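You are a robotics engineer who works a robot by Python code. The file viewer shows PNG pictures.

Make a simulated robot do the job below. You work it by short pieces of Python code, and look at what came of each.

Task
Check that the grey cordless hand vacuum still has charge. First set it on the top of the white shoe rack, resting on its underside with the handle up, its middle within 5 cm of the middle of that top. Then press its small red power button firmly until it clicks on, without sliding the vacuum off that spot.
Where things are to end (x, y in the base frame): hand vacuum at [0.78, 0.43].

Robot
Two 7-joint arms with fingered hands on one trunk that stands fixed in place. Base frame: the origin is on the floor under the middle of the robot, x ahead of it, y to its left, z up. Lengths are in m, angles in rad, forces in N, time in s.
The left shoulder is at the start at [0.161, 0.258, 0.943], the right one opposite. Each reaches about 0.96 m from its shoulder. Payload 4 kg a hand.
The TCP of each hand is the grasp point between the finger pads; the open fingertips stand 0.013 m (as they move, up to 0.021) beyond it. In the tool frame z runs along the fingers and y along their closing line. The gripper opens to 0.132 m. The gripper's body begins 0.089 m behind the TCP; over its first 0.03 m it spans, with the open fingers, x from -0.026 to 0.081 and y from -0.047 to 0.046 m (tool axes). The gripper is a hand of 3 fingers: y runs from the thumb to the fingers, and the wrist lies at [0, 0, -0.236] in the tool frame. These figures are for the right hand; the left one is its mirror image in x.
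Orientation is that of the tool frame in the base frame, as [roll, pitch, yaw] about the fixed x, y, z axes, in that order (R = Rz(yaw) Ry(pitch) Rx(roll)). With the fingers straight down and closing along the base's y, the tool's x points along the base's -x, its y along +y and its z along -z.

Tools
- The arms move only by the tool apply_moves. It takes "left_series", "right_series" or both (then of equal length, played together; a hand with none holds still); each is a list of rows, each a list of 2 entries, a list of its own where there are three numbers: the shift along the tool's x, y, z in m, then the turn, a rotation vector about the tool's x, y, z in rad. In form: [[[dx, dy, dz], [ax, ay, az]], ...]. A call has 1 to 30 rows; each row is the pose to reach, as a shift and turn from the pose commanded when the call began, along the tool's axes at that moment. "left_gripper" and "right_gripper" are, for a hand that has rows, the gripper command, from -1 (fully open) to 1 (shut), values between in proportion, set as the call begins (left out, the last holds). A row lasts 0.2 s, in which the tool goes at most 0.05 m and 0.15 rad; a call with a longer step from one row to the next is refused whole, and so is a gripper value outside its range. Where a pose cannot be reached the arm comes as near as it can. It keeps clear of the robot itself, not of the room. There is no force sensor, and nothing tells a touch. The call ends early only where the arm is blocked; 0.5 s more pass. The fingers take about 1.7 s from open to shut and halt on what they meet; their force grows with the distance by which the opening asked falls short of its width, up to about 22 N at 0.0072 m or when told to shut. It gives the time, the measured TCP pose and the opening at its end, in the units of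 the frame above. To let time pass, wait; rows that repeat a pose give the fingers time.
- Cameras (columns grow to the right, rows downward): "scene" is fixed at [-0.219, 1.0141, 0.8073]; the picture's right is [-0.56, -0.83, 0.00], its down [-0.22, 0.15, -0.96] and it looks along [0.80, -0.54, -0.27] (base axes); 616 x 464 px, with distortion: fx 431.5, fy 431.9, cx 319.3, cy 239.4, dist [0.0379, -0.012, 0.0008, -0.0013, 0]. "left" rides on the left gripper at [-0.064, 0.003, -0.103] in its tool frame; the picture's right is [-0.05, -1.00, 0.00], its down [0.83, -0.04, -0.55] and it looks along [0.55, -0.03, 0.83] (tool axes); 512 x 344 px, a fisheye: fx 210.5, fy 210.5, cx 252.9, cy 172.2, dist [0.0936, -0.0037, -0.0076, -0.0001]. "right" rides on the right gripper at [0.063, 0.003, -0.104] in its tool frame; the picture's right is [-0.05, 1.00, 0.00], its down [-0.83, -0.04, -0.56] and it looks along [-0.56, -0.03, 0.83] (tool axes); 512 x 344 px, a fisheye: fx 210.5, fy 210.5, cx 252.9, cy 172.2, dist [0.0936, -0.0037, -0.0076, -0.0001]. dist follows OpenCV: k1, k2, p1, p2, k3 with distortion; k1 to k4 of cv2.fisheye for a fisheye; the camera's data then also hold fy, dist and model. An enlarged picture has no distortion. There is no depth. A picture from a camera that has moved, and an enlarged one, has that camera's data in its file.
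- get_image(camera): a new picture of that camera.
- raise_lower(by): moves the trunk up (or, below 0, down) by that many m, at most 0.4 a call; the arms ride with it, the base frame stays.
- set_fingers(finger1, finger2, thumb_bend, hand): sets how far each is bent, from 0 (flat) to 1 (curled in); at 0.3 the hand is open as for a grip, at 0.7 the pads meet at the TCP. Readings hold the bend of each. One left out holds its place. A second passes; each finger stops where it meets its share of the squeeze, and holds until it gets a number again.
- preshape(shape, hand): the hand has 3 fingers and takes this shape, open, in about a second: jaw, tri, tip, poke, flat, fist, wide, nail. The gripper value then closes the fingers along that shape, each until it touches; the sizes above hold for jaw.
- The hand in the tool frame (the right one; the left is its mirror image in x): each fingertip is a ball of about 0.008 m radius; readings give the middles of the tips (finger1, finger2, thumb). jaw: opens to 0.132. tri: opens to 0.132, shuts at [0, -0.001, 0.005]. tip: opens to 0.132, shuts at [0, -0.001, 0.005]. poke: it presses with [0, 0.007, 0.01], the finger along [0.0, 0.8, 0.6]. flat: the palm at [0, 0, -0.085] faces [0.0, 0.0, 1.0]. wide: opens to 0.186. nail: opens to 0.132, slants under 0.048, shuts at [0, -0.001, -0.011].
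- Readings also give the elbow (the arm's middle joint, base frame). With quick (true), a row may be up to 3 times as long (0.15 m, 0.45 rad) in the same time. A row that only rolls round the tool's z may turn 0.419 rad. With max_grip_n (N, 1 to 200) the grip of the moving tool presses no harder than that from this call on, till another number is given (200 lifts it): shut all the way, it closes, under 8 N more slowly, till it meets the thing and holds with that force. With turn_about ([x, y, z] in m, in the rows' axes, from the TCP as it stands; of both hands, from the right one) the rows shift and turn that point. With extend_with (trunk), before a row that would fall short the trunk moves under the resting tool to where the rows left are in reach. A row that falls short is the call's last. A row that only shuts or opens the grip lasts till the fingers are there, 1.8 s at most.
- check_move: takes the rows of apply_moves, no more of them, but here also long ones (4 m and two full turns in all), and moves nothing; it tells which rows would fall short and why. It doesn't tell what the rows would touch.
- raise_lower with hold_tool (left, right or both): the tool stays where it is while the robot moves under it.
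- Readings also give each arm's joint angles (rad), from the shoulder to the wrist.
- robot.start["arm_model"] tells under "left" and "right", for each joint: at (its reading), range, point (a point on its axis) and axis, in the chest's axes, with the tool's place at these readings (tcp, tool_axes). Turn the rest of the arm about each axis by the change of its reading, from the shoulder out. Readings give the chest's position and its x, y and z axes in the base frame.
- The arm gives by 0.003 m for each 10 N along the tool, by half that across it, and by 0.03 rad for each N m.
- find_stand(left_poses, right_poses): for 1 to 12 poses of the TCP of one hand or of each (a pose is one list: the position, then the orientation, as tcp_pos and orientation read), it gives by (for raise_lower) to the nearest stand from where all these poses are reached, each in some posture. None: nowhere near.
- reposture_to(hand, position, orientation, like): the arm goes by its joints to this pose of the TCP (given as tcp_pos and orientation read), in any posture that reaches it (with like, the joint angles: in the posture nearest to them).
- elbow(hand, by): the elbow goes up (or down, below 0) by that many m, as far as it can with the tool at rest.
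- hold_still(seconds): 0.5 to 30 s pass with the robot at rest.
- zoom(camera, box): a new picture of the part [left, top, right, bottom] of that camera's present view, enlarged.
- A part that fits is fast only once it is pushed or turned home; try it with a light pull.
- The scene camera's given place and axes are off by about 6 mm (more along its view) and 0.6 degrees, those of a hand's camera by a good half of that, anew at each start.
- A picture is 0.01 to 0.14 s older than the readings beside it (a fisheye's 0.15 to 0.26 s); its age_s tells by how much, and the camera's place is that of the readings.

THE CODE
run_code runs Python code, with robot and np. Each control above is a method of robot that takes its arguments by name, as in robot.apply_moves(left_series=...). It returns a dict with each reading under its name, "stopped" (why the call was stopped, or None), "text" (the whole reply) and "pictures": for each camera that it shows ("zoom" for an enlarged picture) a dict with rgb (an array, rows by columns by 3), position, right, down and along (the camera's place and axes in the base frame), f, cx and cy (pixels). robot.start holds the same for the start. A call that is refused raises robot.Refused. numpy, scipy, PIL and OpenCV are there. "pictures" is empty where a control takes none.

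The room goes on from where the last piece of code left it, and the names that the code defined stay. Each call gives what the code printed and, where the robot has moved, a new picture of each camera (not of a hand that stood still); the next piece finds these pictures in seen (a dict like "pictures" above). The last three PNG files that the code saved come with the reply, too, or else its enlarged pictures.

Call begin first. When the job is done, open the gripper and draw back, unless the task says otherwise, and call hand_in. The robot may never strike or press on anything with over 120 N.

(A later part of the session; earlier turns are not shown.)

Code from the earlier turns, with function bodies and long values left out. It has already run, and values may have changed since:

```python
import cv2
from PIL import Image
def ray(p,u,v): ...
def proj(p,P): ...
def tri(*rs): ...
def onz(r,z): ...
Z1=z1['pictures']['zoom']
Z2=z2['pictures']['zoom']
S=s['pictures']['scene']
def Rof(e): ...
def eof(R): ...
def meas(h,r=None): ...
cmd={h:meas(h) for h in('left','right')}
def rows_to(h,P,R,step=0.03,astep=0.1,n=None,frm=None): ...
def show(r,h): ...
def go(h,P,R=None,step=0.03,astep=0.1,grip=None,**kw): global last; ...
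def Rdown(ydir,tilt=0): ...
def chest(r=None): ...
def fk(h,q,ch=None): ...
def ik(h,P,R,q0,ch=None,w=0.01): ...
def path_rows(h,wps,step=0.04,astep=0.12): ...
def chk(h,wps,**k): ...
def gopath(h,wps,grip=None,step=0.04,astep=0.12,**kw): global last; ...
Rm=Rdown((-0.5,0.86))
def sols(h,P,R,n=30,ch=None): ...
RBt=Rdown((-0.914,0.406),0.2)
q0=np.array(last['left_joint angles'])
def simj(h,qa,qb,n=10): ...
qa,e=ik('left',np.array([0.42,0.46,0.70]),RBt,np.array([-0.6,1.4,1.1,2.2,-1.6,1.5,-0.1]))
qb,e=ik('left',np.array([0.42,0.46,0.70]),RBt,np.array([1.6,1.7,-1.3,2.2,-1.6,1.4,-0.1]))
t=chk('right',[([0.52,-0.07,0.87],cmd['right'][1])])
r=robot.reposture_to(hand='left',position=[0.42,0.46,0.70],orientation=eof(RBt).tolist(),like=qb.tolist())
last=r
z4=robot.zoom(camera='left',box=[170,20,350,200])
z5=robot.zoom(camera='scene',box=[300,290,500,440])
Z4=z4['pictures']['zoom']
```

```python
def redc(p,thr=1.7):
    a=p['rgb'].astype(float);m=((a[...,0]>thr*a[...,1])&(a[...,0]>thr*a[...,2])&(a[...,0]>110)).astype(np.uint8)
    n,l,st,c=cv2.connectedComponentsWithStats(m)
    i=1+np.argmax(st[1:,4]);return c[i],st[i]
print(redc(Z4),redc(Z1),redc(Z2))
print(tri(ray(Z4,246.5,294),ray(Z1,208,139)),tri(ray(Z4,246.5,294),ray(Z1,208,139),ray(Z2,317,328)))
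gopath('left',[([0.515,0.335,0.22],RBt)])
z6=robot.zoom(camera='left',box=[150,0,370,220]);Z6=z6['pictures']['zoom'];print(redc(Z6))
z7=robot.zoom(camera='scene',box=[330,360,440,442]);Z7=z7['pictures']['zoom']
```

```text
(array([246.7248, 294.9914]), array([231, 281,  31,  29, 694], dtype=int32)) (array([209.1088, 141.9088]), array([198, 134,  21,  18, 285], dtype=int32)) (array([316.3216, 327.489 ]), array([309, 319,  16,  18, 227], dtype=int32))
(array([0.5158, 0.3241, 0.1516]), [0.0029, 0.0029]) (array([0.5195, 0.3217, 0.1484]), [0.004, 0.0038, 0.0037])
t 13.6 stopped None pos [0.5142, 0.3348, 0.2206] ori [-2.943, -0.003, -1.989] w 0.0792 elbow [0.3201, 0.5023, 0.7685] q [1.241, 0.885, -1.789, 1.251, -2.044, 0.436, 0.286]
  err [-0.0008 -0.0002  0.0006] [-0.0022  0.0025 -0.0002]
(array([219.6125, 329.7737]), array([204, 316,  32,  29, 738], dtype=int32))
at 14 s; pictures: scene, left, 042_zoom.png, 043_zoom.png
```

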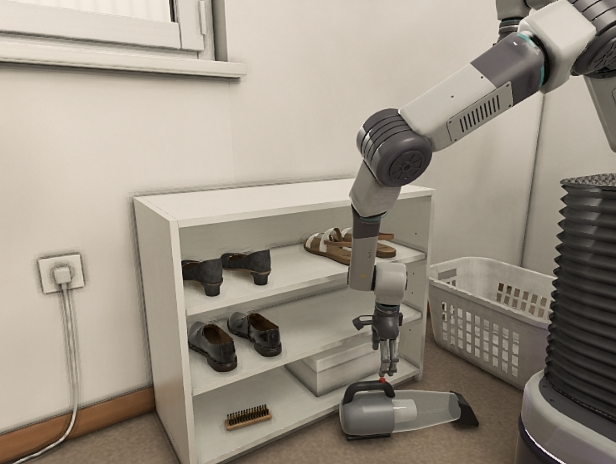

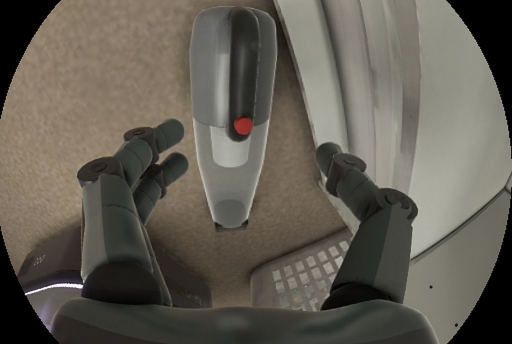

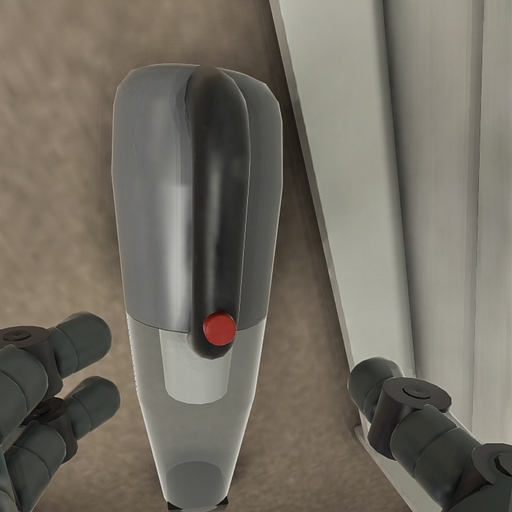

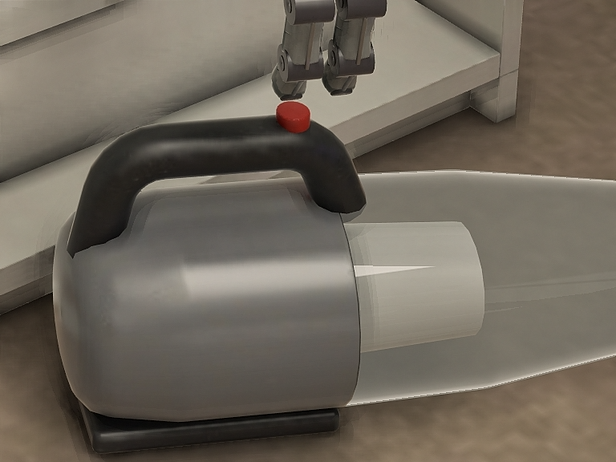

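```python
b46=tri(ray(Z4,246.5,295),ray(Z6,219.5,330));print(b46)
print(tri(ray(Z6,219.5,330),ray(Z7,293,110)))
print(tri(ray(Z4,246.5,295),ray(Z6,219.5,330),ray(Z7,293,110)))
P,R=meas('left')
for t in last['left_fingertips']: w=P+R@np.array(t);print(t,w,proj(Z7,w),proj(Z6,w))
for z in (0.125,0.13,0.135):
    a=[onz(ray(Z6,*uv),z) for uv in[(192,160),(250,160),(191,290),(242,290)]]
    b=[onz(ray(Z4,*uv),z) for uv in[(226,140),(278,140),(221,250),(268,250)]]
    print(z,(a[0]+a[1])/2,(a[2]+a[3])/2,np.linalg.norm(a[0]-a[1]),np.linalg.norm(a[2]-a[3]),(b[0]+b[1])/2,(b[2]+b[3])/2,np.linalg.norm(b[0]-b[1]))
ax=np.array([-0.406,-0.914,0]);nr=np.array([0.914,-0.406,0])
B0=np.array([0.517,0.322,0])
def onpl(r,P0,n):
    o,d=r;return o+d*((P0-o)@n)/(d@n)
for nm,p,uv in[('btn',Z7,(293,110)),('btnbase',Z7,(293,125)),('htop',Z7,(220,119)),('hbot',Z7,(220,172)),('htop rear',Z7,(145,127)),('hbot rear',Z7,(150,182)),('rear',Z7,(54,290)),('hfront bot',Z7,(295,170)),('nozzle',Z1,(520,235))]:
    w=onpl(ray(p,*uv),B0,nr);print(nm,w,round((w-B0)@ax,4))
print('nozzle', tri(ray(Z4,208,510),ray(Z6,197,510)))
```

```text
(array([0.5182, 0.3217, 0.1391]), [0.0004, 0.0004])
(array([0.5165, 0.3238, 0.1505]), [0.0034, 0.0034])
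(array([0.5167, 0.3246, 0.1506]), [0.0014, 0.0027, 0.0041])
[-0.0121, 0.0477, 0.0062] [0.4775 0.3643 0.2051] [281.4184  76.2886] [ 85.9333 345.881 ]
[0.0126, 0.0476, 0.0056] [0.4674 0.3417 0.2058] [335.2874  69.4841] [ 97.7501 411.8901]
[-0.0003, -0.0478, 0.0035] [0.5578 0.3158 0.2266] [246.7172 -75.0832] [377.0028 395.4033]
0.125 [0.5489 0.3887 0.125 ] [0.5252 0.3371 0.125 ] 0.026015421398046502 0.027197699892944027 [0.5489 0.3873 0.125 ] [0.5274 0.3398 0.125 ] 0.02640503668388301
0.13 [0.5481 0.389  0.13  ] [0.525  0.3387 0.13  ] 0.025352101117627153 0.026504234826831105 [0.5478 0.3879 0.13  ] [0.5268 0.3414 0.13  ] 0.025928239343979063
0.135 [0.5473 0.3893 0.135 ] [0.5248 0.3403 0.135 ] 0.024688780837207703 0.025810769760718433 [0.5468 0.3886 0.135 ] [0.5261 0.3429 0.135 ] 0.025451442004075033
btn [0.5161 0.3199 0.1508] 0.0023
btnbase [0.5159 0.3196 0.1427] 0.0026
htop [0.5304 0.3523 0.15  ] -0.0331
hbot [0.5301 0.3514 0.1215] -0.0322
htop rear [0.5451 0.3852 0.1499] -0.0691
hbot rear [0.5438 0.3823 0.1202] -0.066
rear [0.5621 0.4236 0.0674] -0.1112
hfront bot [0.5151 0.3178 0.1182] 0.0046
nozzle [0.4129 0.0877 0.0377] 0.2564
nozzle (array([0.4207, 0.1097, 0.0534]), [0.001, 0.001])
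at 14 s; pictures: none, as the robot has not moved
```

```python
RG=Rdown((-0.909,0.417),0.18)
Hc=np.array([0.521,0.3325,0.137])
G=Hc+0.008*RG[:,2]
print(G)
gopath('left',[(G-0.035*RG[:,2],RG)],step=0.015)
z8=robot.zoom(camera='left',box=[140,40,370,270]);Z8=z8['pictures']['zoom'];print(redc(Z8))
z9=robot.zoom(camera='scene',box=[330,350,440,432]);Z9=z9['pictures']['zoom']
print(tri(ray(Z4,246.5,295),ray(Z6,219.5,330),ray(Z8,*redc(Z8)[0])))
```

```text
[0.5223 0.3319 0.1291]
t 14.9 stopped None pos [0.5155, 0.3322, 0.1636] ori [-2.964, -0.005, -1.998] w 0.0792 elbow [0.3282, 0.4603, 0.7277] q [1.166, 0.726, -1.812, 0.967, -1.798, 0.342, 0.037]
  err [-0.0011 -0.0023  0.    ] [-0.0035  0.0043  0.0029]
(array([252.7952, 278.801 ]), array([ 230,  261,   46,   37, 1201], dtype=int32))
(array([0.5172, 0.3281, 0.1549]), [0.0007, 0.0011, 0.0005])
at 15 s; pictures: scene, left, 046_zoom.png, 047_zoom.png
```

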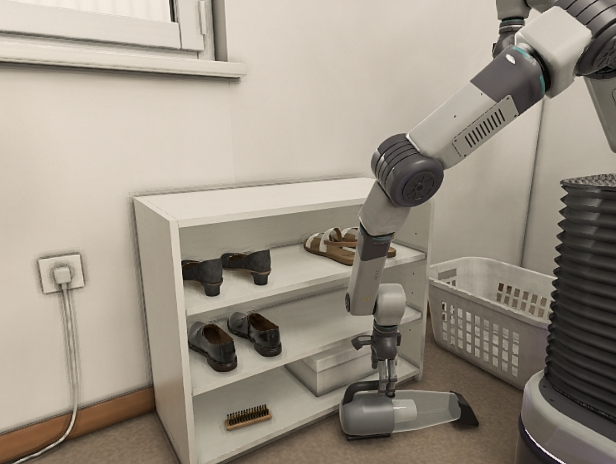

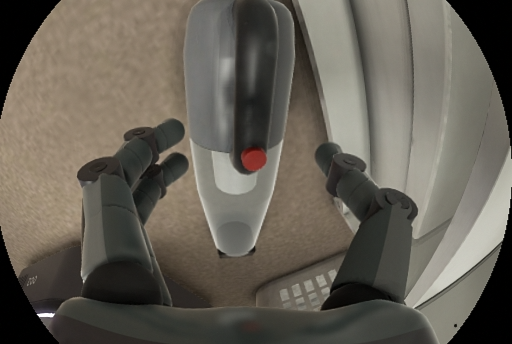

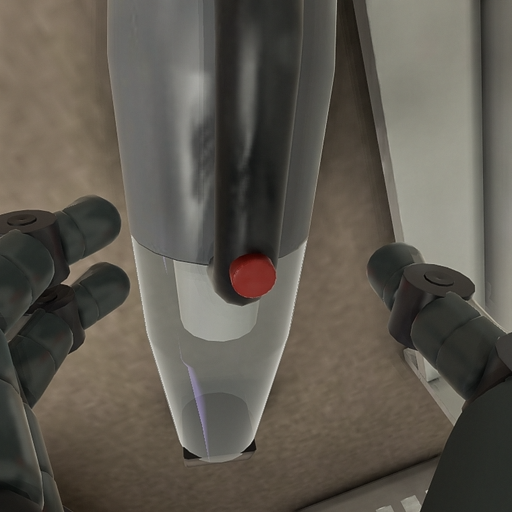

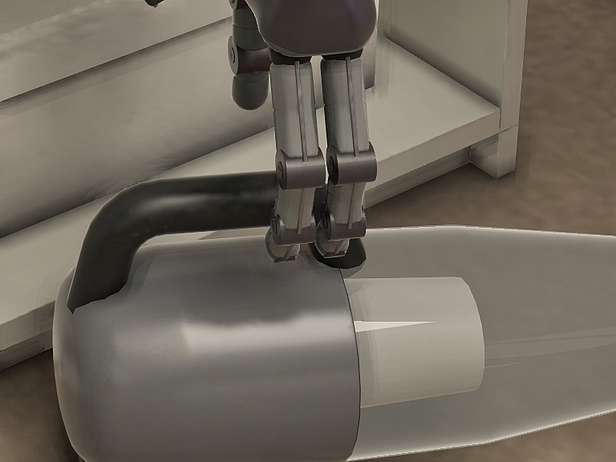

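```python
Hc=np.array([0.5214,0.3366,0.138]);G=Hc+0.008*RG[:,2]
gopath('left',[(G+np.array([0.001,0.001,0]),RG)],step=0.01,grip=0.05)
z8=robot.zoom(camera='left',box=[140,60,370,290]);Z10=z8['pictures']['zoom'];print(redc(Z10))
z9=robot.zoom(camera='scene',box=[330,350,440,432]);Z11=z9['pictures']['zoom']
bt=tri(ray(Z4,246.5,295),ray(Z6,219.5,330),ray(Z8,*redc(Z8)[0]),ray(Z10,*redc(Z10)[0]));print(bt)
P,R=meas('left');print('button in tool',R.T@(bt[0]-P))
print(last['left_fingertips'])
```

```text
t 16.8 stopped None pos [0.5228, 0.3377, 0.1316] ori [-2.964, -0.003, -1.998] w 0.0623 elbow [0.3151, 0.4294, 0.6947] q [1.056, 0.621, -1.712, 0.74, -1.56, 0.311, -0.288]
  err [-0.0009  0.0007  0.0015] [-0.0017  0.0034  0.0029]
(array([254.3533, 307.2498]), array([ 227,  289,   55,   38, 1585], dtype=int32))
(array([0.5173, 0.3264, 0.151 ]), [0.0004, 0.0011, 0.0011, 0.0004])
button in tool [ 0.0126 -0.0031 -0.0192]
[[-0.0117, 0.0406, 0.0055], [0.0115, 0.0401, 0.005], [0.0, -0.0401, 0.0041]]
at 17 s; pictures: scene, left, 050_zoom.png, 051_zoom.png
```

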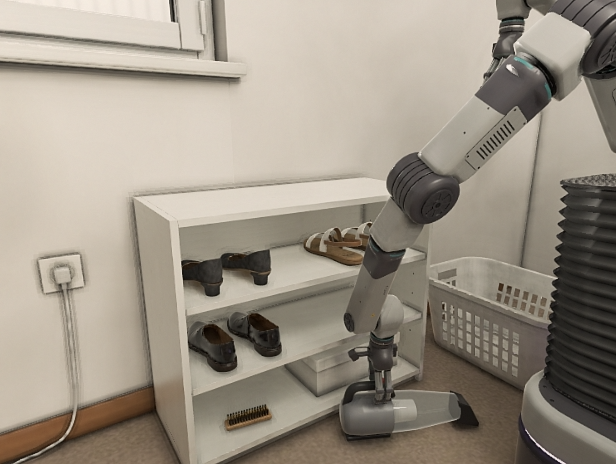

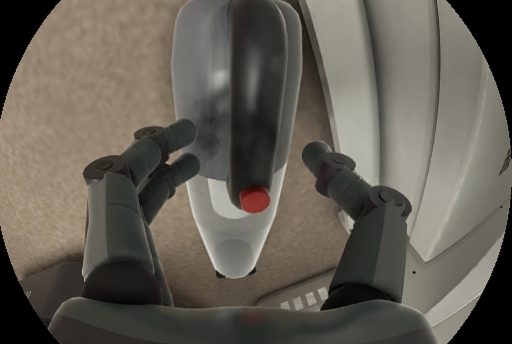

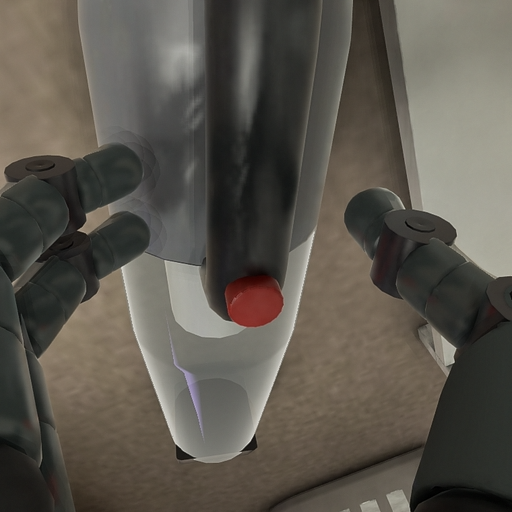

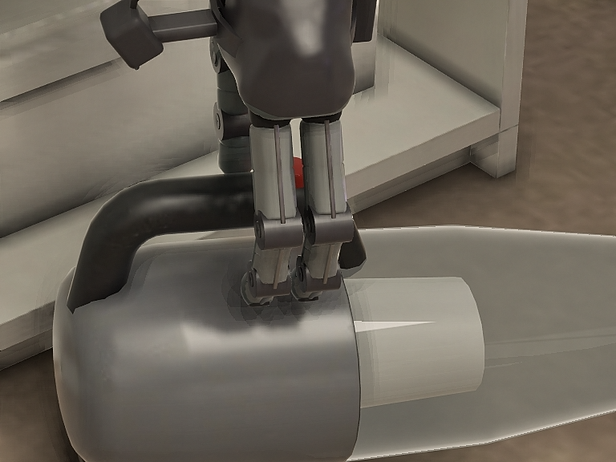

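```python
P0=cmd['left'][0]+0.003*RG[:,2]+0.002*RG[:,0]
gopath('left',[(P0,RG)],step=0.01)
def hold(h,grip,n=1,**kw):
    global last
    r=robot.apply_moves(**{h+'_series':[[[0,0,0],[0,0,0]]]*n,h+'_gripper':grip},**kw);last=r;show(r,h);print(r[h+'_bend'],r[h+'_fingertips']);return r
hold('left',1.0,8)
z8=robot.zoom(camera='left',box=[140,60,370,290]);Z12=z8['pictures']['zoom'];print(redc(Z12))
z9=robot.zoom(camera='scene',box=[330,350,490,450]);Z13=z9['pictures']['zoom']
```

```text
t 17.3 stopped None pos [0.5236, 0.3344, 0.128] ori [-2.964, -0.005, -1.996] w 0.0623 elbow [0.3185, 0.427, 0.6918] q [1.051, 0.609, -1.707, 0.726, -1.553, 0.311, -0.297]
  err [ 0.0002 -0.0006  0.0008] [-0.0036  0.0043  0.0049]
t 21.2 stopped None pos [0.5226, 0.3337, 0.1259] ori [-2.962, -0.002, -1.999] w 0.0016 elbow [0.317, 0.4226, 0.6899] q [1.045, 0.604, -1.703, 0.717, -1.548, 0.307, -0.305]
[0.73, 0.72, 0.72] [[-0.0121, 0.0018, 0.0027], [0.0119, 0.0056, 0.0022], [-0.0007, -0.0054, 0.0009]]
(array([239.577 , 344.6242]), array([ 210,  327,   60,   37, 1695], dtype=int32))
at 21 s; pictures: scene, left, 055_zoom.png, 056_zoom.png
```

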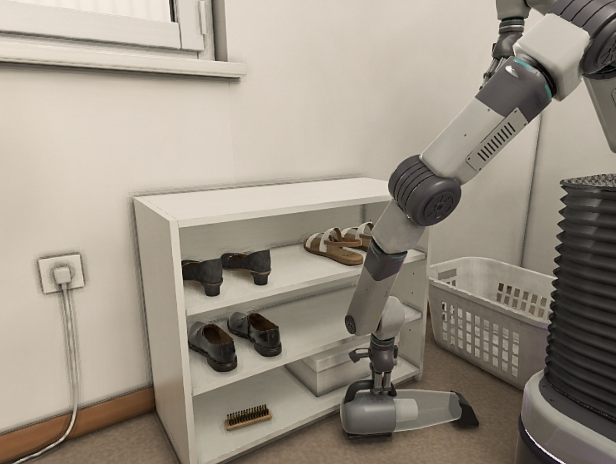

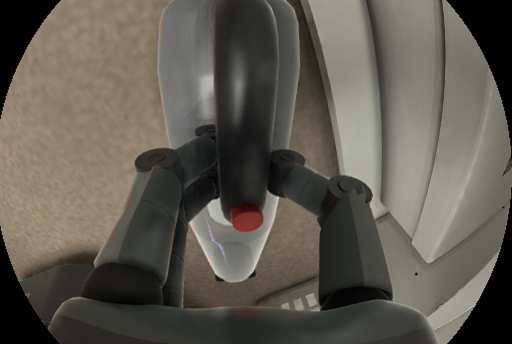

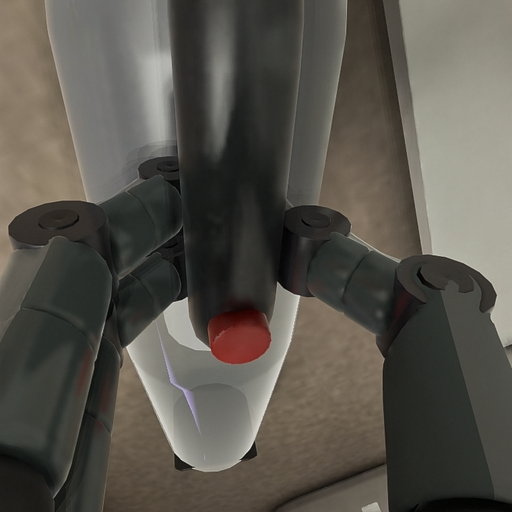

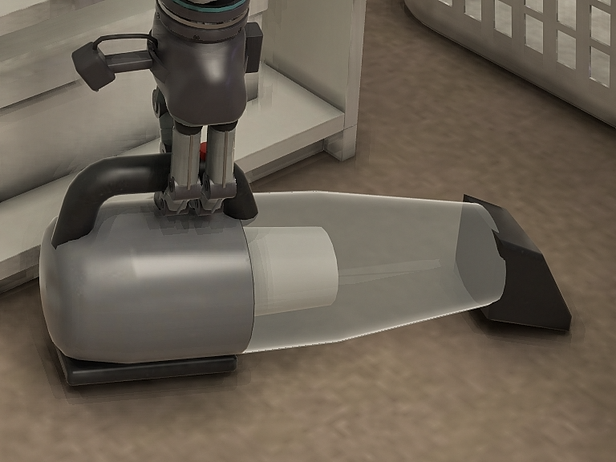

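```python
gopath('left',[(cmd['left'][0]+np.array([-0.005,0.002,0.03]),RG)],step=0.006)
print(last['left_bend'],last['left_fingertips'])
z8=robot.zoom(camera='left',box=[140,60,370,290]);Z14=z8['pictures']['zoom'];print(redc(Z14))
z9=robot.zoom(camera='scene',box=[330,340,490,450]);Z15=z9['pictures']['zoom']
```

```text
t 22.8 stopped None pos [0.5177, 0.3367, 0.158] ori [-2.962, 0.001, -2.0] w 0.0004 elbow [0.3271, 0.4556, 0.7215] q [1.15, 0.716, -1.799, 0.932, -1.765, 0.332, -0.01]
  err [-0.0007 -0.0003  0.0008] [ 0.0011 -0.      0.0009]
[0.73, 0.72, 0.71] [[-0.0116, 0.0017, 0.0028], [0.0116, 0.0053, 0.0038], [-0.0005, -0.0042, 0.0015]]
(array([241.6261, 349.1124]), array([ 213,  333,   59,   33, 1415], dtype=int32))
at 23 s; pictures: scene, left, 059_zoom.png, 060_zoom.png
```

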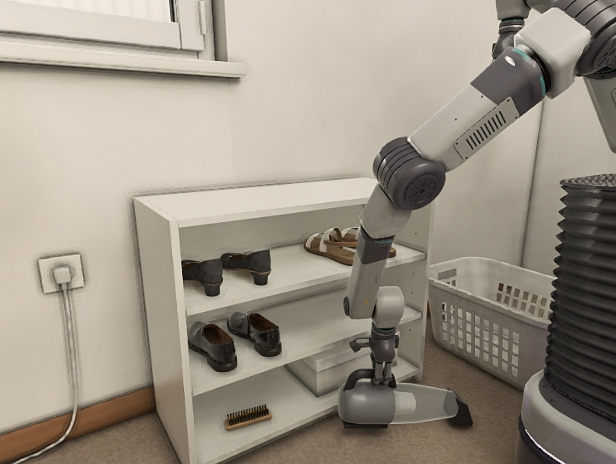

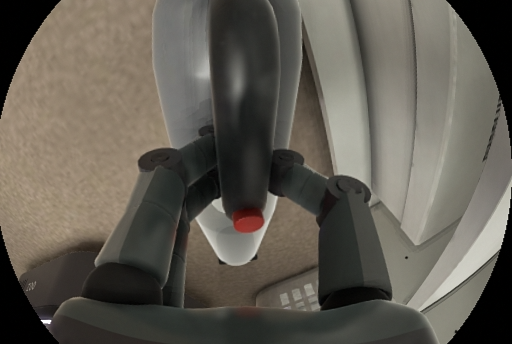

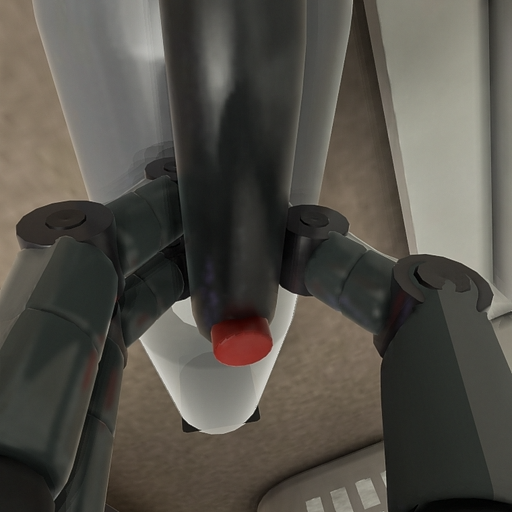

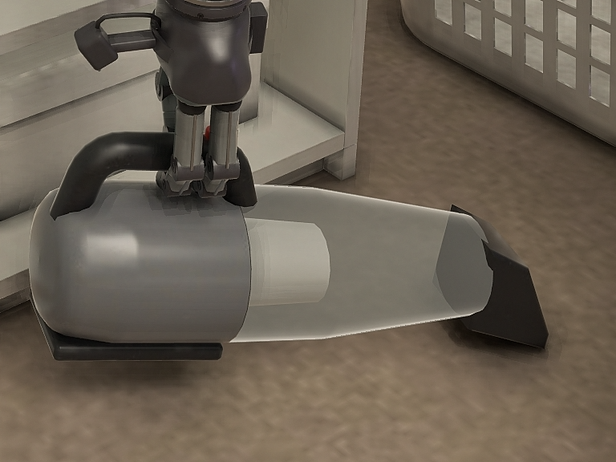

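```python
gopath('left',[(cmd['left'][0]+np.array([-0.015,0.007,0.05]),RG)],step=0.007)
last=robot.hold_still(seconds=1.0)
print(last['left_bend'],last['left_fingertips'])
z8=robot.zoom(camera='left',box=[140,60,370,290]);Z16=z8['pictures']['zoom'];print(redc(Z16))
z9=robot.zoom(camera='scene',box=[330,330,490,450]);Z17=z9['pictures']['zoom']
```

```text
t 25.3 stopped None pos [0.5041, 0.3448, 0.2068] ori [-2.962, -0.001, -1.998] w 0.0 elbow [0.3242, 0.4979, 0.7637] q [1.244, 0.866, -1.843, 1.197, -1.976, 0.4, 0.232]
  err [ 0.0007  0.0008 -0.0004] [-0.0007  0.0008  0.0029]
[0.74, 0.71, 0.72] [[-0.0118, -0.0006, 0.0028], [0.0123, 0.0048, 0.0052], [-0.0002, -0.005, 0.0025]]
(array([248.9783, 346.894 ]), array([ 222,  330,   59,   32, 1151], dtype=int32))
at 26 s; pictures: scene, left, 064_zoom.png, 065_zoom.png
```

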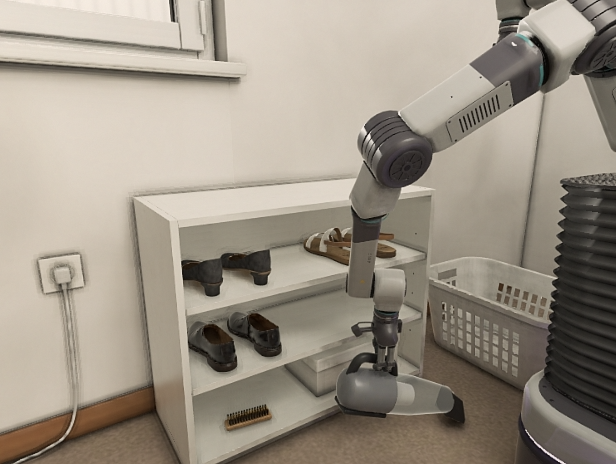

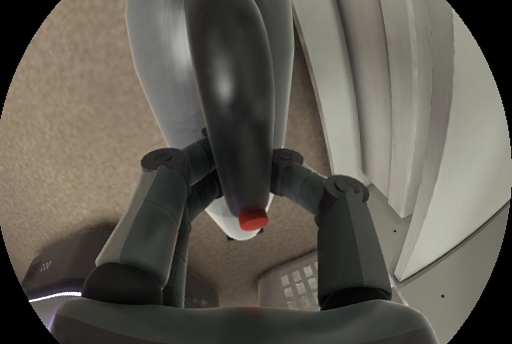

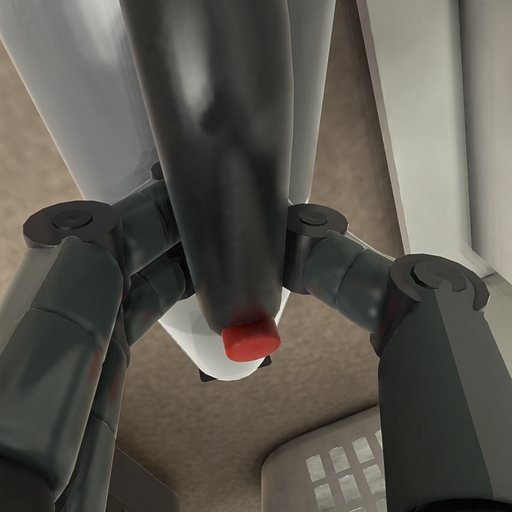

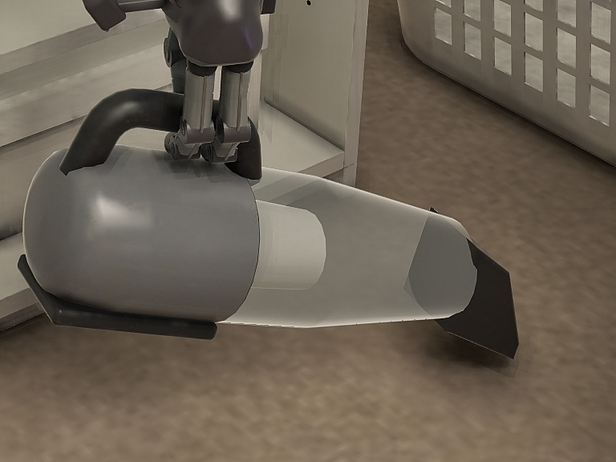

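```python
gopath('left',[(cmd['left'][0]+np.array([-0.005,0.002,0.04]),RG)],step=0.006)
last=robot.hold_still(seconds=1.5)
print(last['left_bend'],last['left_fingertips'])
z8=robot.zoom(camera='left',box=[140,60,370,290]);Z18=z8['pictures']['zoom'];print(redc(Z18))
z9=robot.zoom(camera='scene',box=[330,320,490,440]);Z19=z9['pictures']['zoom']
```

```text
t 28.2 stopped None pos [0.4972, 0.3458, 0.2475] ori [-2.962, -0.001, -1.998] w 0.0 elbow [0.3114, 0.5234, 0.7917] q [1.288, 0.976, -1.82, 1.381, -2.079, 0.478, 0.325]
  err [-0.0012 -0.0002  0.0003] [-0.0007  0.0008  0.0029]
[0.74, 0.72, 0.72] [[-0.0116, -0.0009, 0.0027], [0.0121, 0.003, 0.0044], [-0.0002, -0.005, 0.0025]]
(array([251.8174, 346.8157]), array([ 224,  331,   59,   31, 1150], dtype=int32))
at 30 s; pictures: scene, left, 069_zoom.png, 070_zoom.png
```

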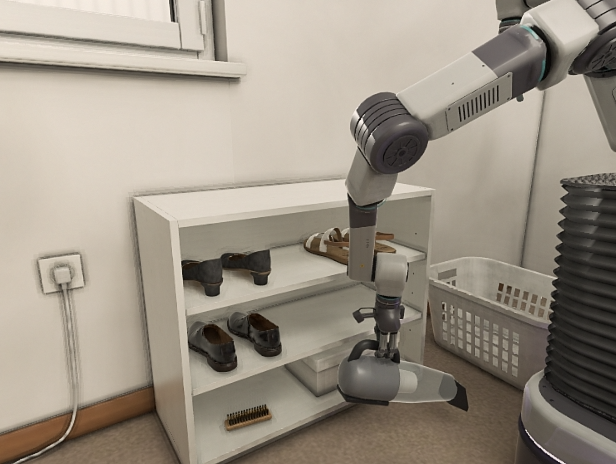

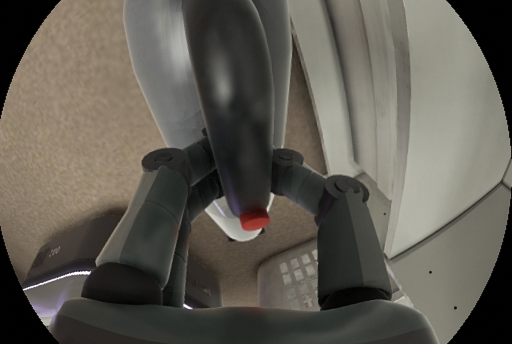

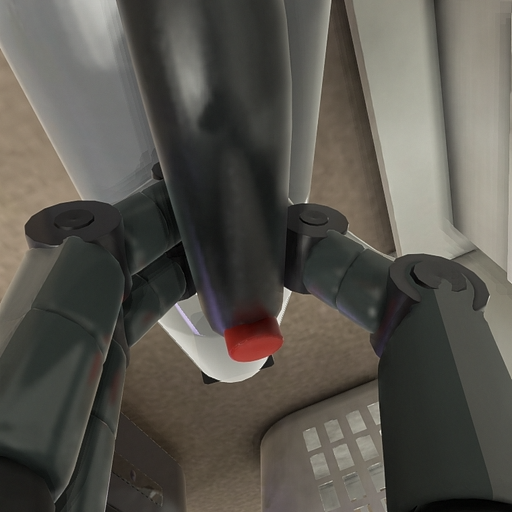

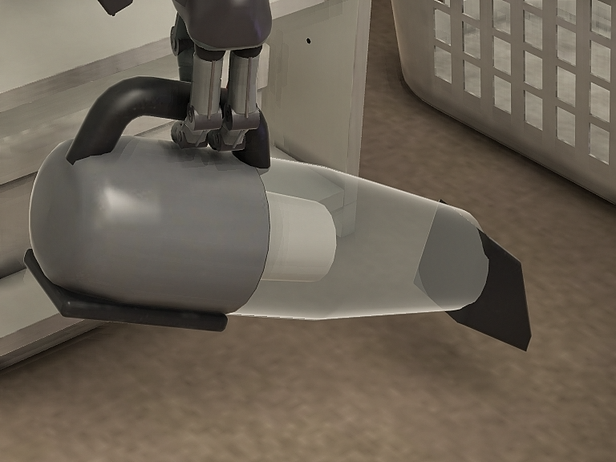

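```python
RP=Rdown((-0.985,0.17),0.18)
chk('left',[([0.46,0.40,0.45],RG),([0.46,0.45,0.65],RP),([0.48,0.48,0.88],RP),([0.78,0.48,0.88],RP),([0.78,0.5,0.745],RP)],step=0.05)
gopath('left',[([0.46,0.40,0.45],RG),([0.46,0.43,0.58],RG)],step=0.015)
print(last['left_bend'],last['left_fingertips'])
```

```text
25 every row is in reach
t 35.5 stopped None pos [0.4578, 0.4305, 0.5796] ori [-2.962, -0.001, -1.998] w 0.0 elbow [0.1076, 0.5932, 0.9685] q [1.637, 1.841, -1.583, 2.159, -1.702, 0.983, -0.089]
  err [-0.0022  0.0005 -0.0004] [-0.0007  0.0008  0.0029]
[0.74, 0.72, 0.72] [[-0.0116, -0.0009, 0.0027], [0.0121, 0.003, 0.0044], [-0.0002, -0.005, 0.0025]]
at 36 s; pictures: scene, left
```

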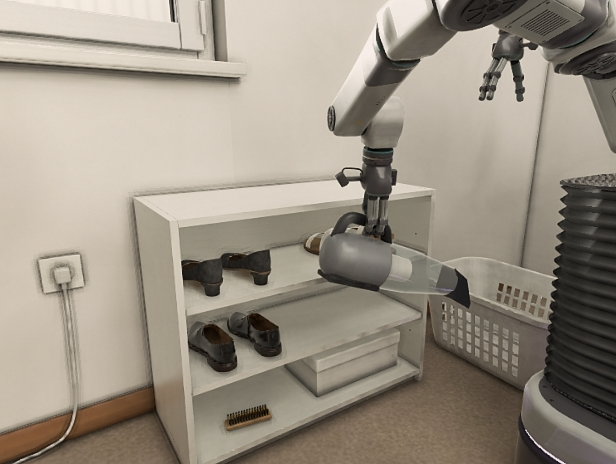

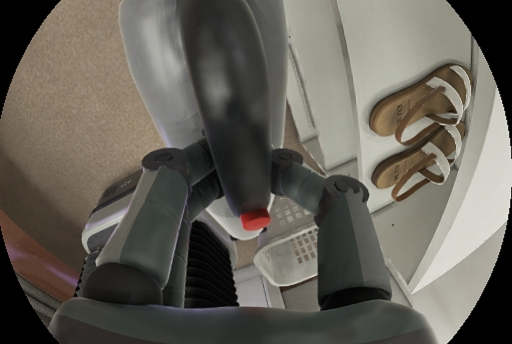

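```python
for x in (0.88,0.92,0.96): print(onpl(ray(S,246,68),np.array([x,0,0]),np.array([1,0,0])))
gopath('left',[([0.46,0.46,0.68],RP),([0.48,0.48,0.89],RP)],step=0.014,astep=0.03)
print(last['left_bend'],last['left_fingertips'])
ri=robot.get_image(camera='right')
z9=robot.zoom(camera='scene',box=[300,40,500,190]);Z20=z9['pictures']['zoom']
```

```text
[0.88   0.502  0.9332]
[0.92   0.4834 0.9378]
[0.96   0.4648 0.9424]
t 40.9 stopped None pos [0.4808, 0.4793, 0.8905] ori [-2.968, 0.0, -1.744] w 0.0 elbow [0.1122, 0.5959, 0.9669] q [1.906, 1.796, -0.939, 1.965, -1.349, 1.82, 0.054]
  err [ 0.0008 -0.0007  0.0005] [ 0.0011  0.0063 -0.0023]
[0.74, 0.72, 0.72] [[-0.0116, -0.0009, 0.0027], [0.0121, 0.003, 0.0044], [-0.0002, -0.005, 0.0025]]
at 41 s; pictures: scene, left, 077_zoom.png
```

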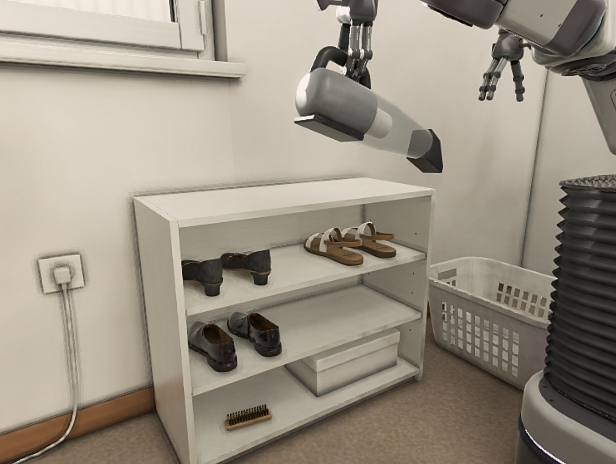

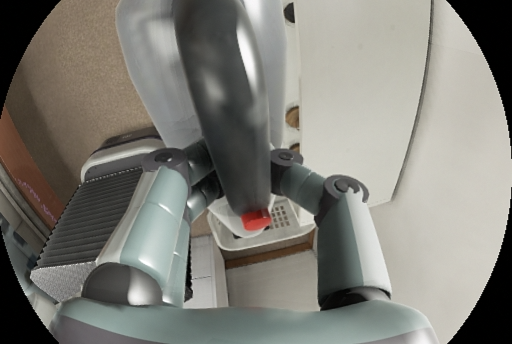

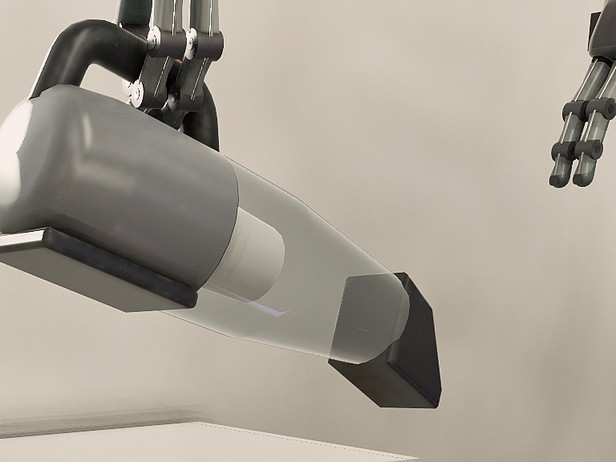

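```python
pr=ri['pictures']['right'];Image.fromarray(pr['rgb']).resize((1024,688)).save('r.png')
P,R=meas('left')
for uv in[(380,407),(438,408)]:
    o,d=ray(Z20,*uv)
    for t in (0.95,1.0,1.05,1.1): w=o+t*d;print(uv,w,w-P,np.linalg.norm(w-P),proj(pr,w)*2)
```

```text
(380, 407) [0.4201 0.3196 0.6987] [-0.0607 -0.1597 -0.1918] 0.25681987706764814 [976.8675 100.8163]
(380, 407) [0.4537 0.2831 0.693 ] [-0.0271 -0.1962 -0.1975] 0.2797062053712825 [940.3805 129.9958]
(380, 407) [0.4874 0.2465 0.6873] [ 0.0066 -0.2328 -0.2032] 0.309054482881841 [899.2942 161.6604]
(380, 407) [0.521  0.21   0.6816] [ 0.0402 -0.2693 -0.2089] 0.34321099262046123 [854.3415 195.1277]
(438, 408) [0.3915 0.2943 0.6992] [-0.0893 -0.185  -0.1913] 0.2807535073369025 [965.3108  60.1007]
(438, 408) [0.4236 0.2564 0.6935] [-0.0572 -0.2229 -0.197 ] 0.30295017113635986 [927.1756  87.2558]
(438, 408) [0.4557 0.2185 0.6878] [-0.0251 -0.2608 -0.2027] 0.3312628571106746 [883.8492 117.6988]
(438, 408) [0.4878 0.1806 0.6821] [ 0.007  -0.2987 -0.2084] 0.36426824567989 [836.0346 150.8809]
at 41 s; pictures: r.png
```

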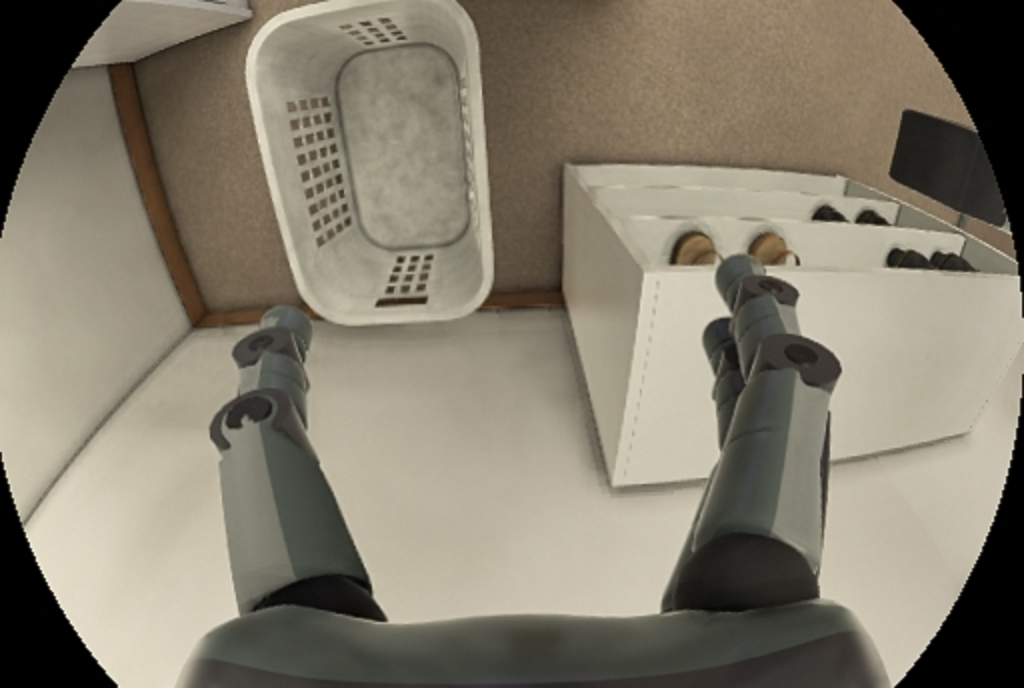

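```python
print(tri(ray(Z20,438,408),ray(pr,452,55)),tri(ray(Z20,380,407),ray(pr,444,87)))
t=chk('left',[([0.78,0.466,0.88],RP),([0.78,0.466,0.83],RP),([0.78,0.50,0.74],RP)])
gopath('left',[([0.78,0.466,0.88],RP),([0.78,0.466,0.835],RP)],step=0.013)
print(last['left_bend'],last['left_fingertips'])
ri=robot.get_image(camera='right')
z9=robot.zoom(camera='scene',box=[190,70,390,220]);Z21=z9['pictures']['zoom']
z9=robot.zoom(camera='right',box=[330,110,510,240]);Z22=z9['pictures']['zoom']
```

```text
(array([0.4448, 0.234 , 0.691 ]), [0.002, 0.002]) (array([0.4982, 0.2362, 0.6863]), [0.0012, 0.0012])
13 every row is in reach
t 47.7 stopped None pos [0.781, 0.4665, 0.835] ori [-2.959, -0.001, -1.744] w 0.0 elbow [0.3847, 0.5188, 0.9448] q [1.981, 0.942, -1.04, 1.042, -1.84, 1.765, -0.136]
  err [0.001  0.0005 0.    ] [-0.0014 -0.0024 -0.0023]
[0.74, 0.72, 0.72] [[-0.0116, -0.0009, 0.0027], [0.0121, 0.003, 0.0044], [-0.0002, -0.005, 0.0025]]
at 48 s; pictures: scene, left, 082_zoom.png, 083_zoom.png
```

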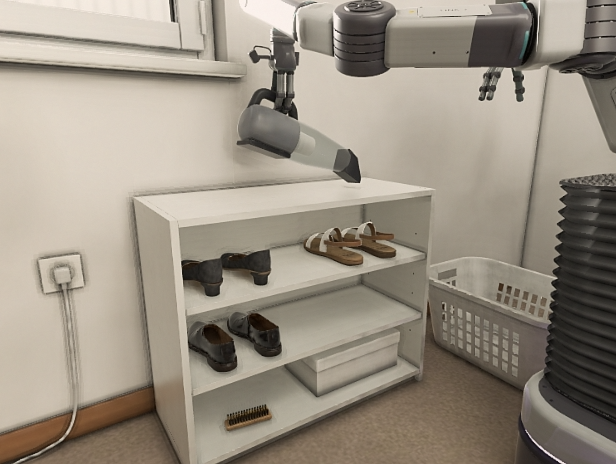

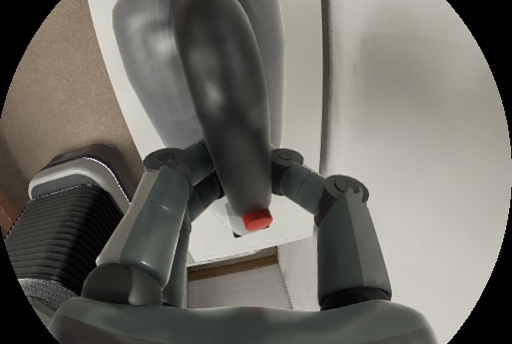

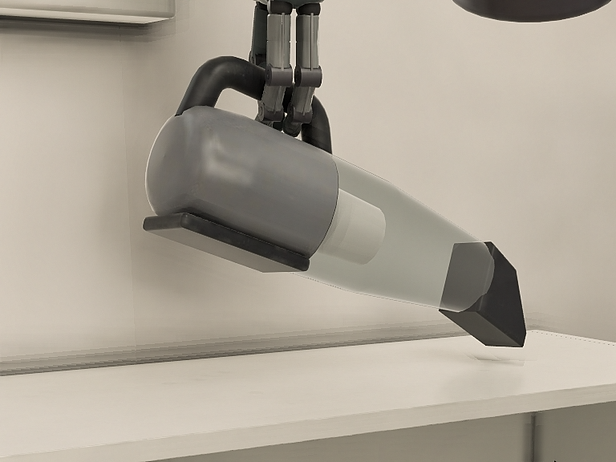

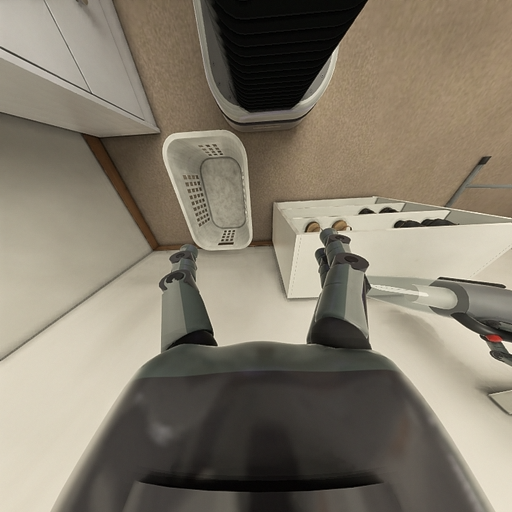

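```python
gopath('left',[([0.78,0.466,0.818],RP),([0.78,0.487,0.782],RP),([0.78,0.501,0.752],RP)],step=0.005)
print(last['left_bend'],last['left_fingertips'])
z9=robot.zoom(camera='scene',box=[210,110,380,225]);Z23=z9['pictures']['zoom']
```

```text
t 52.0 stopped None pos [0.781, 0.5014, 0.752] ori [-2.958, -0.006, -1.738] w 0.0 elbow [0.3663, 0.5297, 0.9129] q [1.831, 1.0, -1.044, 1.03, -1.815, 1.611, -0.197]
  err [0.001  0.0004 0.    ] [-0.0065 -0.0025  0.0037]
[0.73, 0.73, 0.73] [[-0.0117, 0.001, 0.0037], [0.0117, 0.001, 0.0028], [0.0005, -0.0032, 0.0007]]
at 52 s; pictures: scene, left, 086_zoom.png
```

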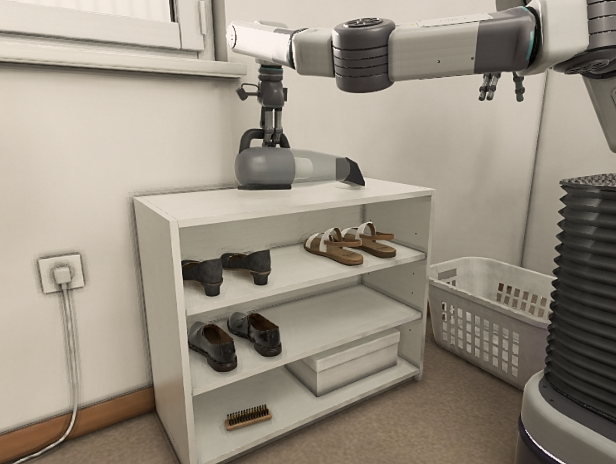

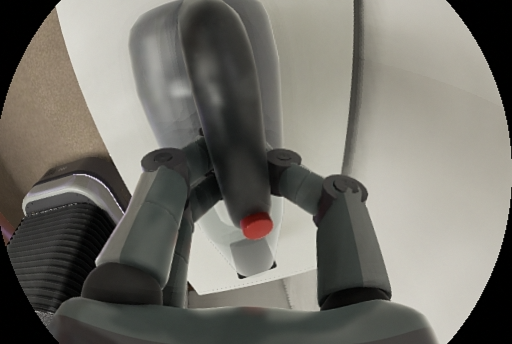

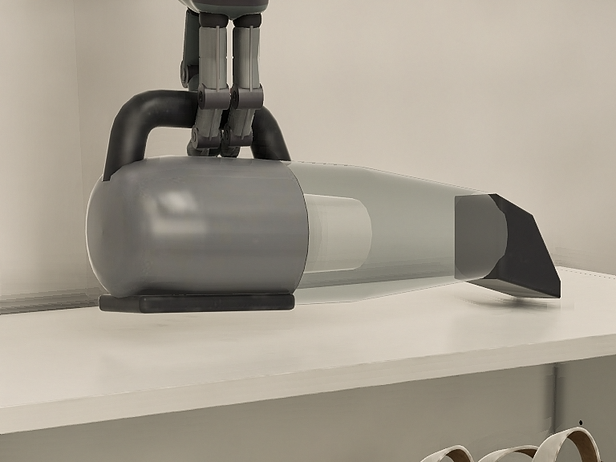

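```python
gopath('left',[([0.78,0.505,0.739],RP)],step=0.003)
print(last['left_bend'],last['left_fingertips'])
z9=robot.zoom(camera='scene',box=[210,110,380,225]);Z24=z9['pictures']['zoom']
```

```text
t 53.4 stopped None pos [0.7798, 0.5042, 0.7383] ori [-2.96, -0.006, -1.738] w 0.0 elbow [0.3677, 0.5293, 0.909] q [1.808, 1.007, -1.044, 1.031, -1.81, 1.587, -0.202]
  err [-0.0002 -0.0008 -0.0007] [-0.0062 -0.0006  0.0037]
[0.73, 0.73, 0.73] [[-0.0117, 0.001, 0.0037], [0.0117, 0.001, 0.0028], [0.0005, -0.0032, 0.0007]]
at 53 s; pictures: scene, left, 089_zoom.png
```

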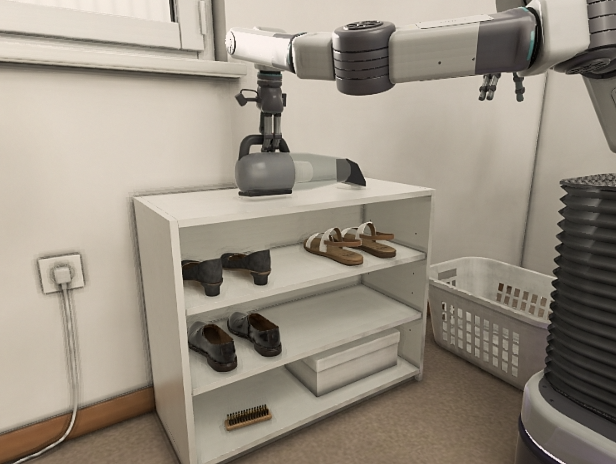

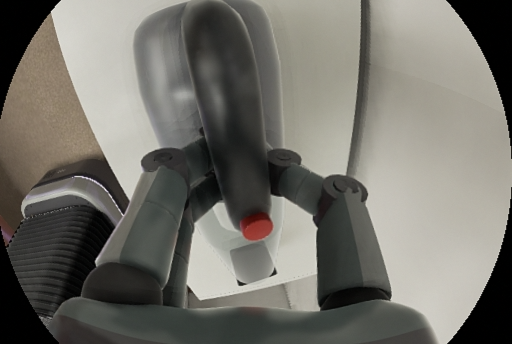

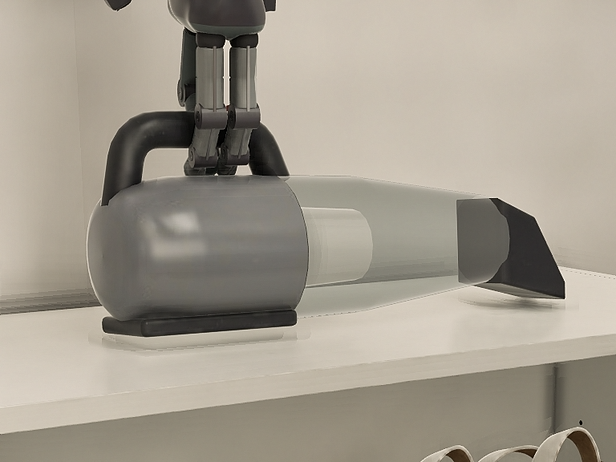

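```python
gopath('left',[([0.78,0.505,0.7355],RP)],step=0.002)
print(last['left_bend'],last['left_fingertips'])
z9=robot.zoom(camera='scene',box=[210,110,380,225]);Z25=z9['pictures']['zoom']
def colprof(p,u,v0,v1): return p['rgb'][v0:v1,u-3:u+4].mean(axis=(1,2)).round().astype(int)
for Z in (Z24,Z25): print(colprof(Z,170,325,345),colprof(Z,540,290,304))
```

```text
t 53.9 stopped None pos [0.7795, 0.5043, 0.7379] ori [-2.958, -0.004, -1.738] w 0.0 elbow [0.36, 0.5337, 0.91] q [1.805, 1.009, -1.044, 1.033, -1.81, 1.583, -0.202]
  err [-0.0005 -0.0007  0.0024] [-0.0045 -0.0029  0.0037]
[0.73, 0.73, 0.73] [[-0.0117, 0.001, 0.0037], [0.0123, 0.0009, 0.0026], [0.0005, -0.0032, 0.0007]]
[ 50  51  52  52  52  53  55  47  44  24 141 197 178 178 178 177 175 174
 172 168] [ 44  37  52  88  99 109 111  62 152 215 190 176 155 146]
[ 56  56  58  58  56  55  52  51  48  45  40  18  82 205 175 176 174 173
 172 170] [ 47  39  45  80 100 110 114  69 138 209 186 168 155 140]
at 54 s; pictures: scene, 092_zoom.png
```

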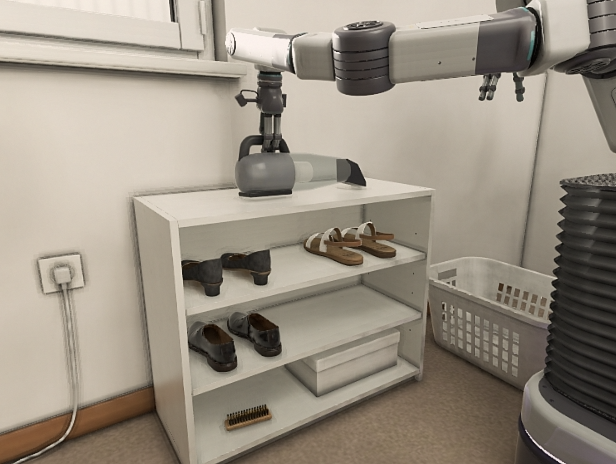

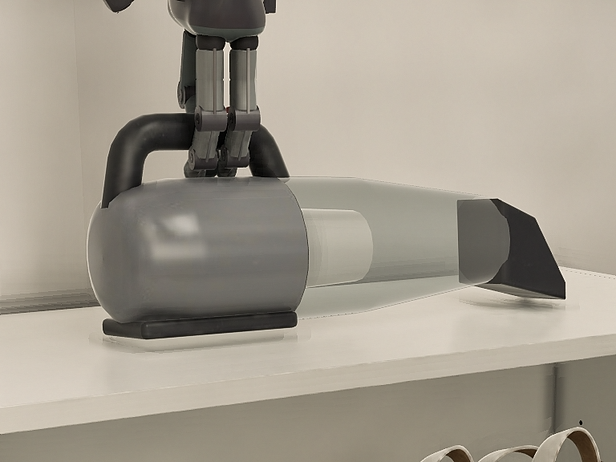

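```python
gopath('left',[([0.78,0.505,0.738],RP)],step=0.001,grip=0.75)
hold('left',0.5,3)
gopath('left',[([0.78,0.505,0.742],RP)],step=0.001,grip=-0.1)
z9=robot.zoom(camera='scene',box=[210,110,380,225]);Z26=z9['pictures']['zoom']
print(colprof(Z26,170,325,345),colprof(Z26,540,290,304))
```

```text
t 55.8 stopped None pos [0.7796, 0.5043, 0.7414] ori [-2.952, 0.001, -1.74] w 0.0192 elbow [0.3641, 0.5344, 0.9114] q [1.808, 1.009, -1.042, 1.033, -1.813, 1.583, -0.204]
  err [-0.0004 -0.0007  0.0034] [-0.0006 -0.0096  0.0017]
t 57.3 stopped None pos [0.7802, 0.5032, 0.744] ori [-2.946, -0.003, -1.739] w 0.0355 elbow [0.3624, 0.5307, 0.9123] q [1.81, 1.009, -1.04, 1.031, -1.81, 1.581, -0.202]
[0.59, 0.6, 0.6] [[-0.0122, 0.0271, 0.005], [0.0118, 0.0245, 0.005], [0.0, -0.0256, 0.0029]]
t 59.4 stopped None pos [0.778, 0.5044, 0.7472] ori [-2.949, 0.0, -1.744] w 0.0706 elbow [0.3628, 0.5309, 0.9128] q [1.815, 1.009, -1.038, 1.03, -1.812, 1.592, -0.211]
  err [-0.002  -0.0006  0.0052] [-0.0022 -0.0124 -0.0023]
[65 60 55 49 42 35 38 39 39 47 47 29 32 52 71 63 54 49 44 43] [ 50  51  50  47  44  90 120 140 207 204 199 197 194 187]
at 59 s; pictures: scene, left, 097_zoom.png
```

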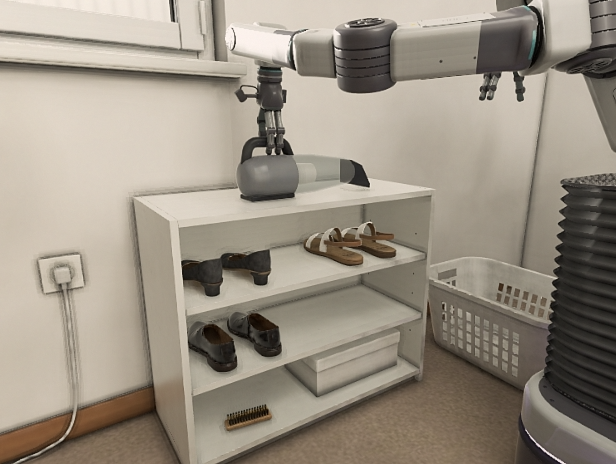

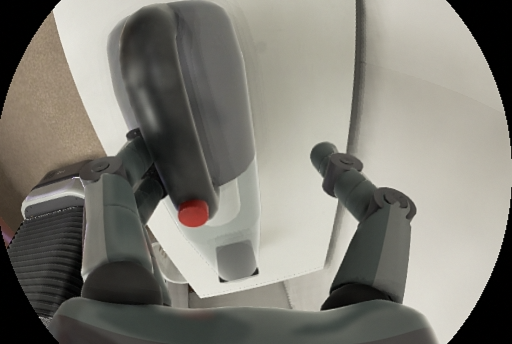

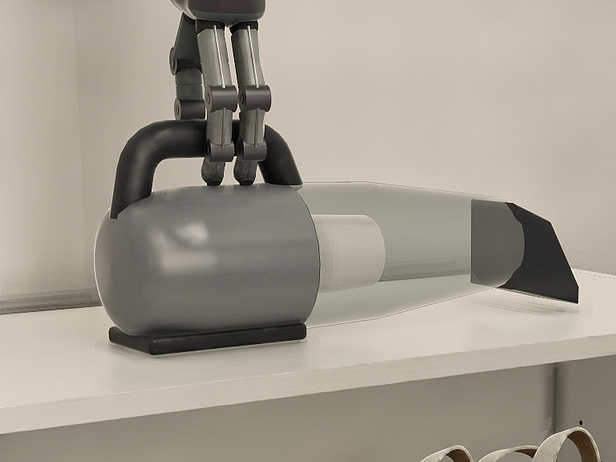

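```python
gopath('left',[([0.779,0.505,0.751],RP)],step=0.002)
z9=robot.zoom(camera='scene',box=[210,110,380,225]);Z27=z9['pictures']['zoom']
z8=robot.zoom(camera='left',box=[100,60,330,290]);Z28=z8['pictures']['zoom'];print(redc(Z28))
```

```text
t 61.7 stopped None pos [0.7769, 0.5045, 0.75] ori [-2.962, -0.005, -1.74] w 0.0732 elbow [0.3643, 0.5308, 0.9155] q [1.827, 1.005, -1.04, 1.025, -1.815, 1.611, -0.209]
  err [-0.0021 -0.0005 -0.001 ] [-0.0049  0.0012  0.0017]
(array([261.8621, 309.1559]), array([ 233,  284,   55,   47, 1835], dtype=int32))
at 62 s; pictures: scene, left, 100_zoom.png, 101_zoom.png
```

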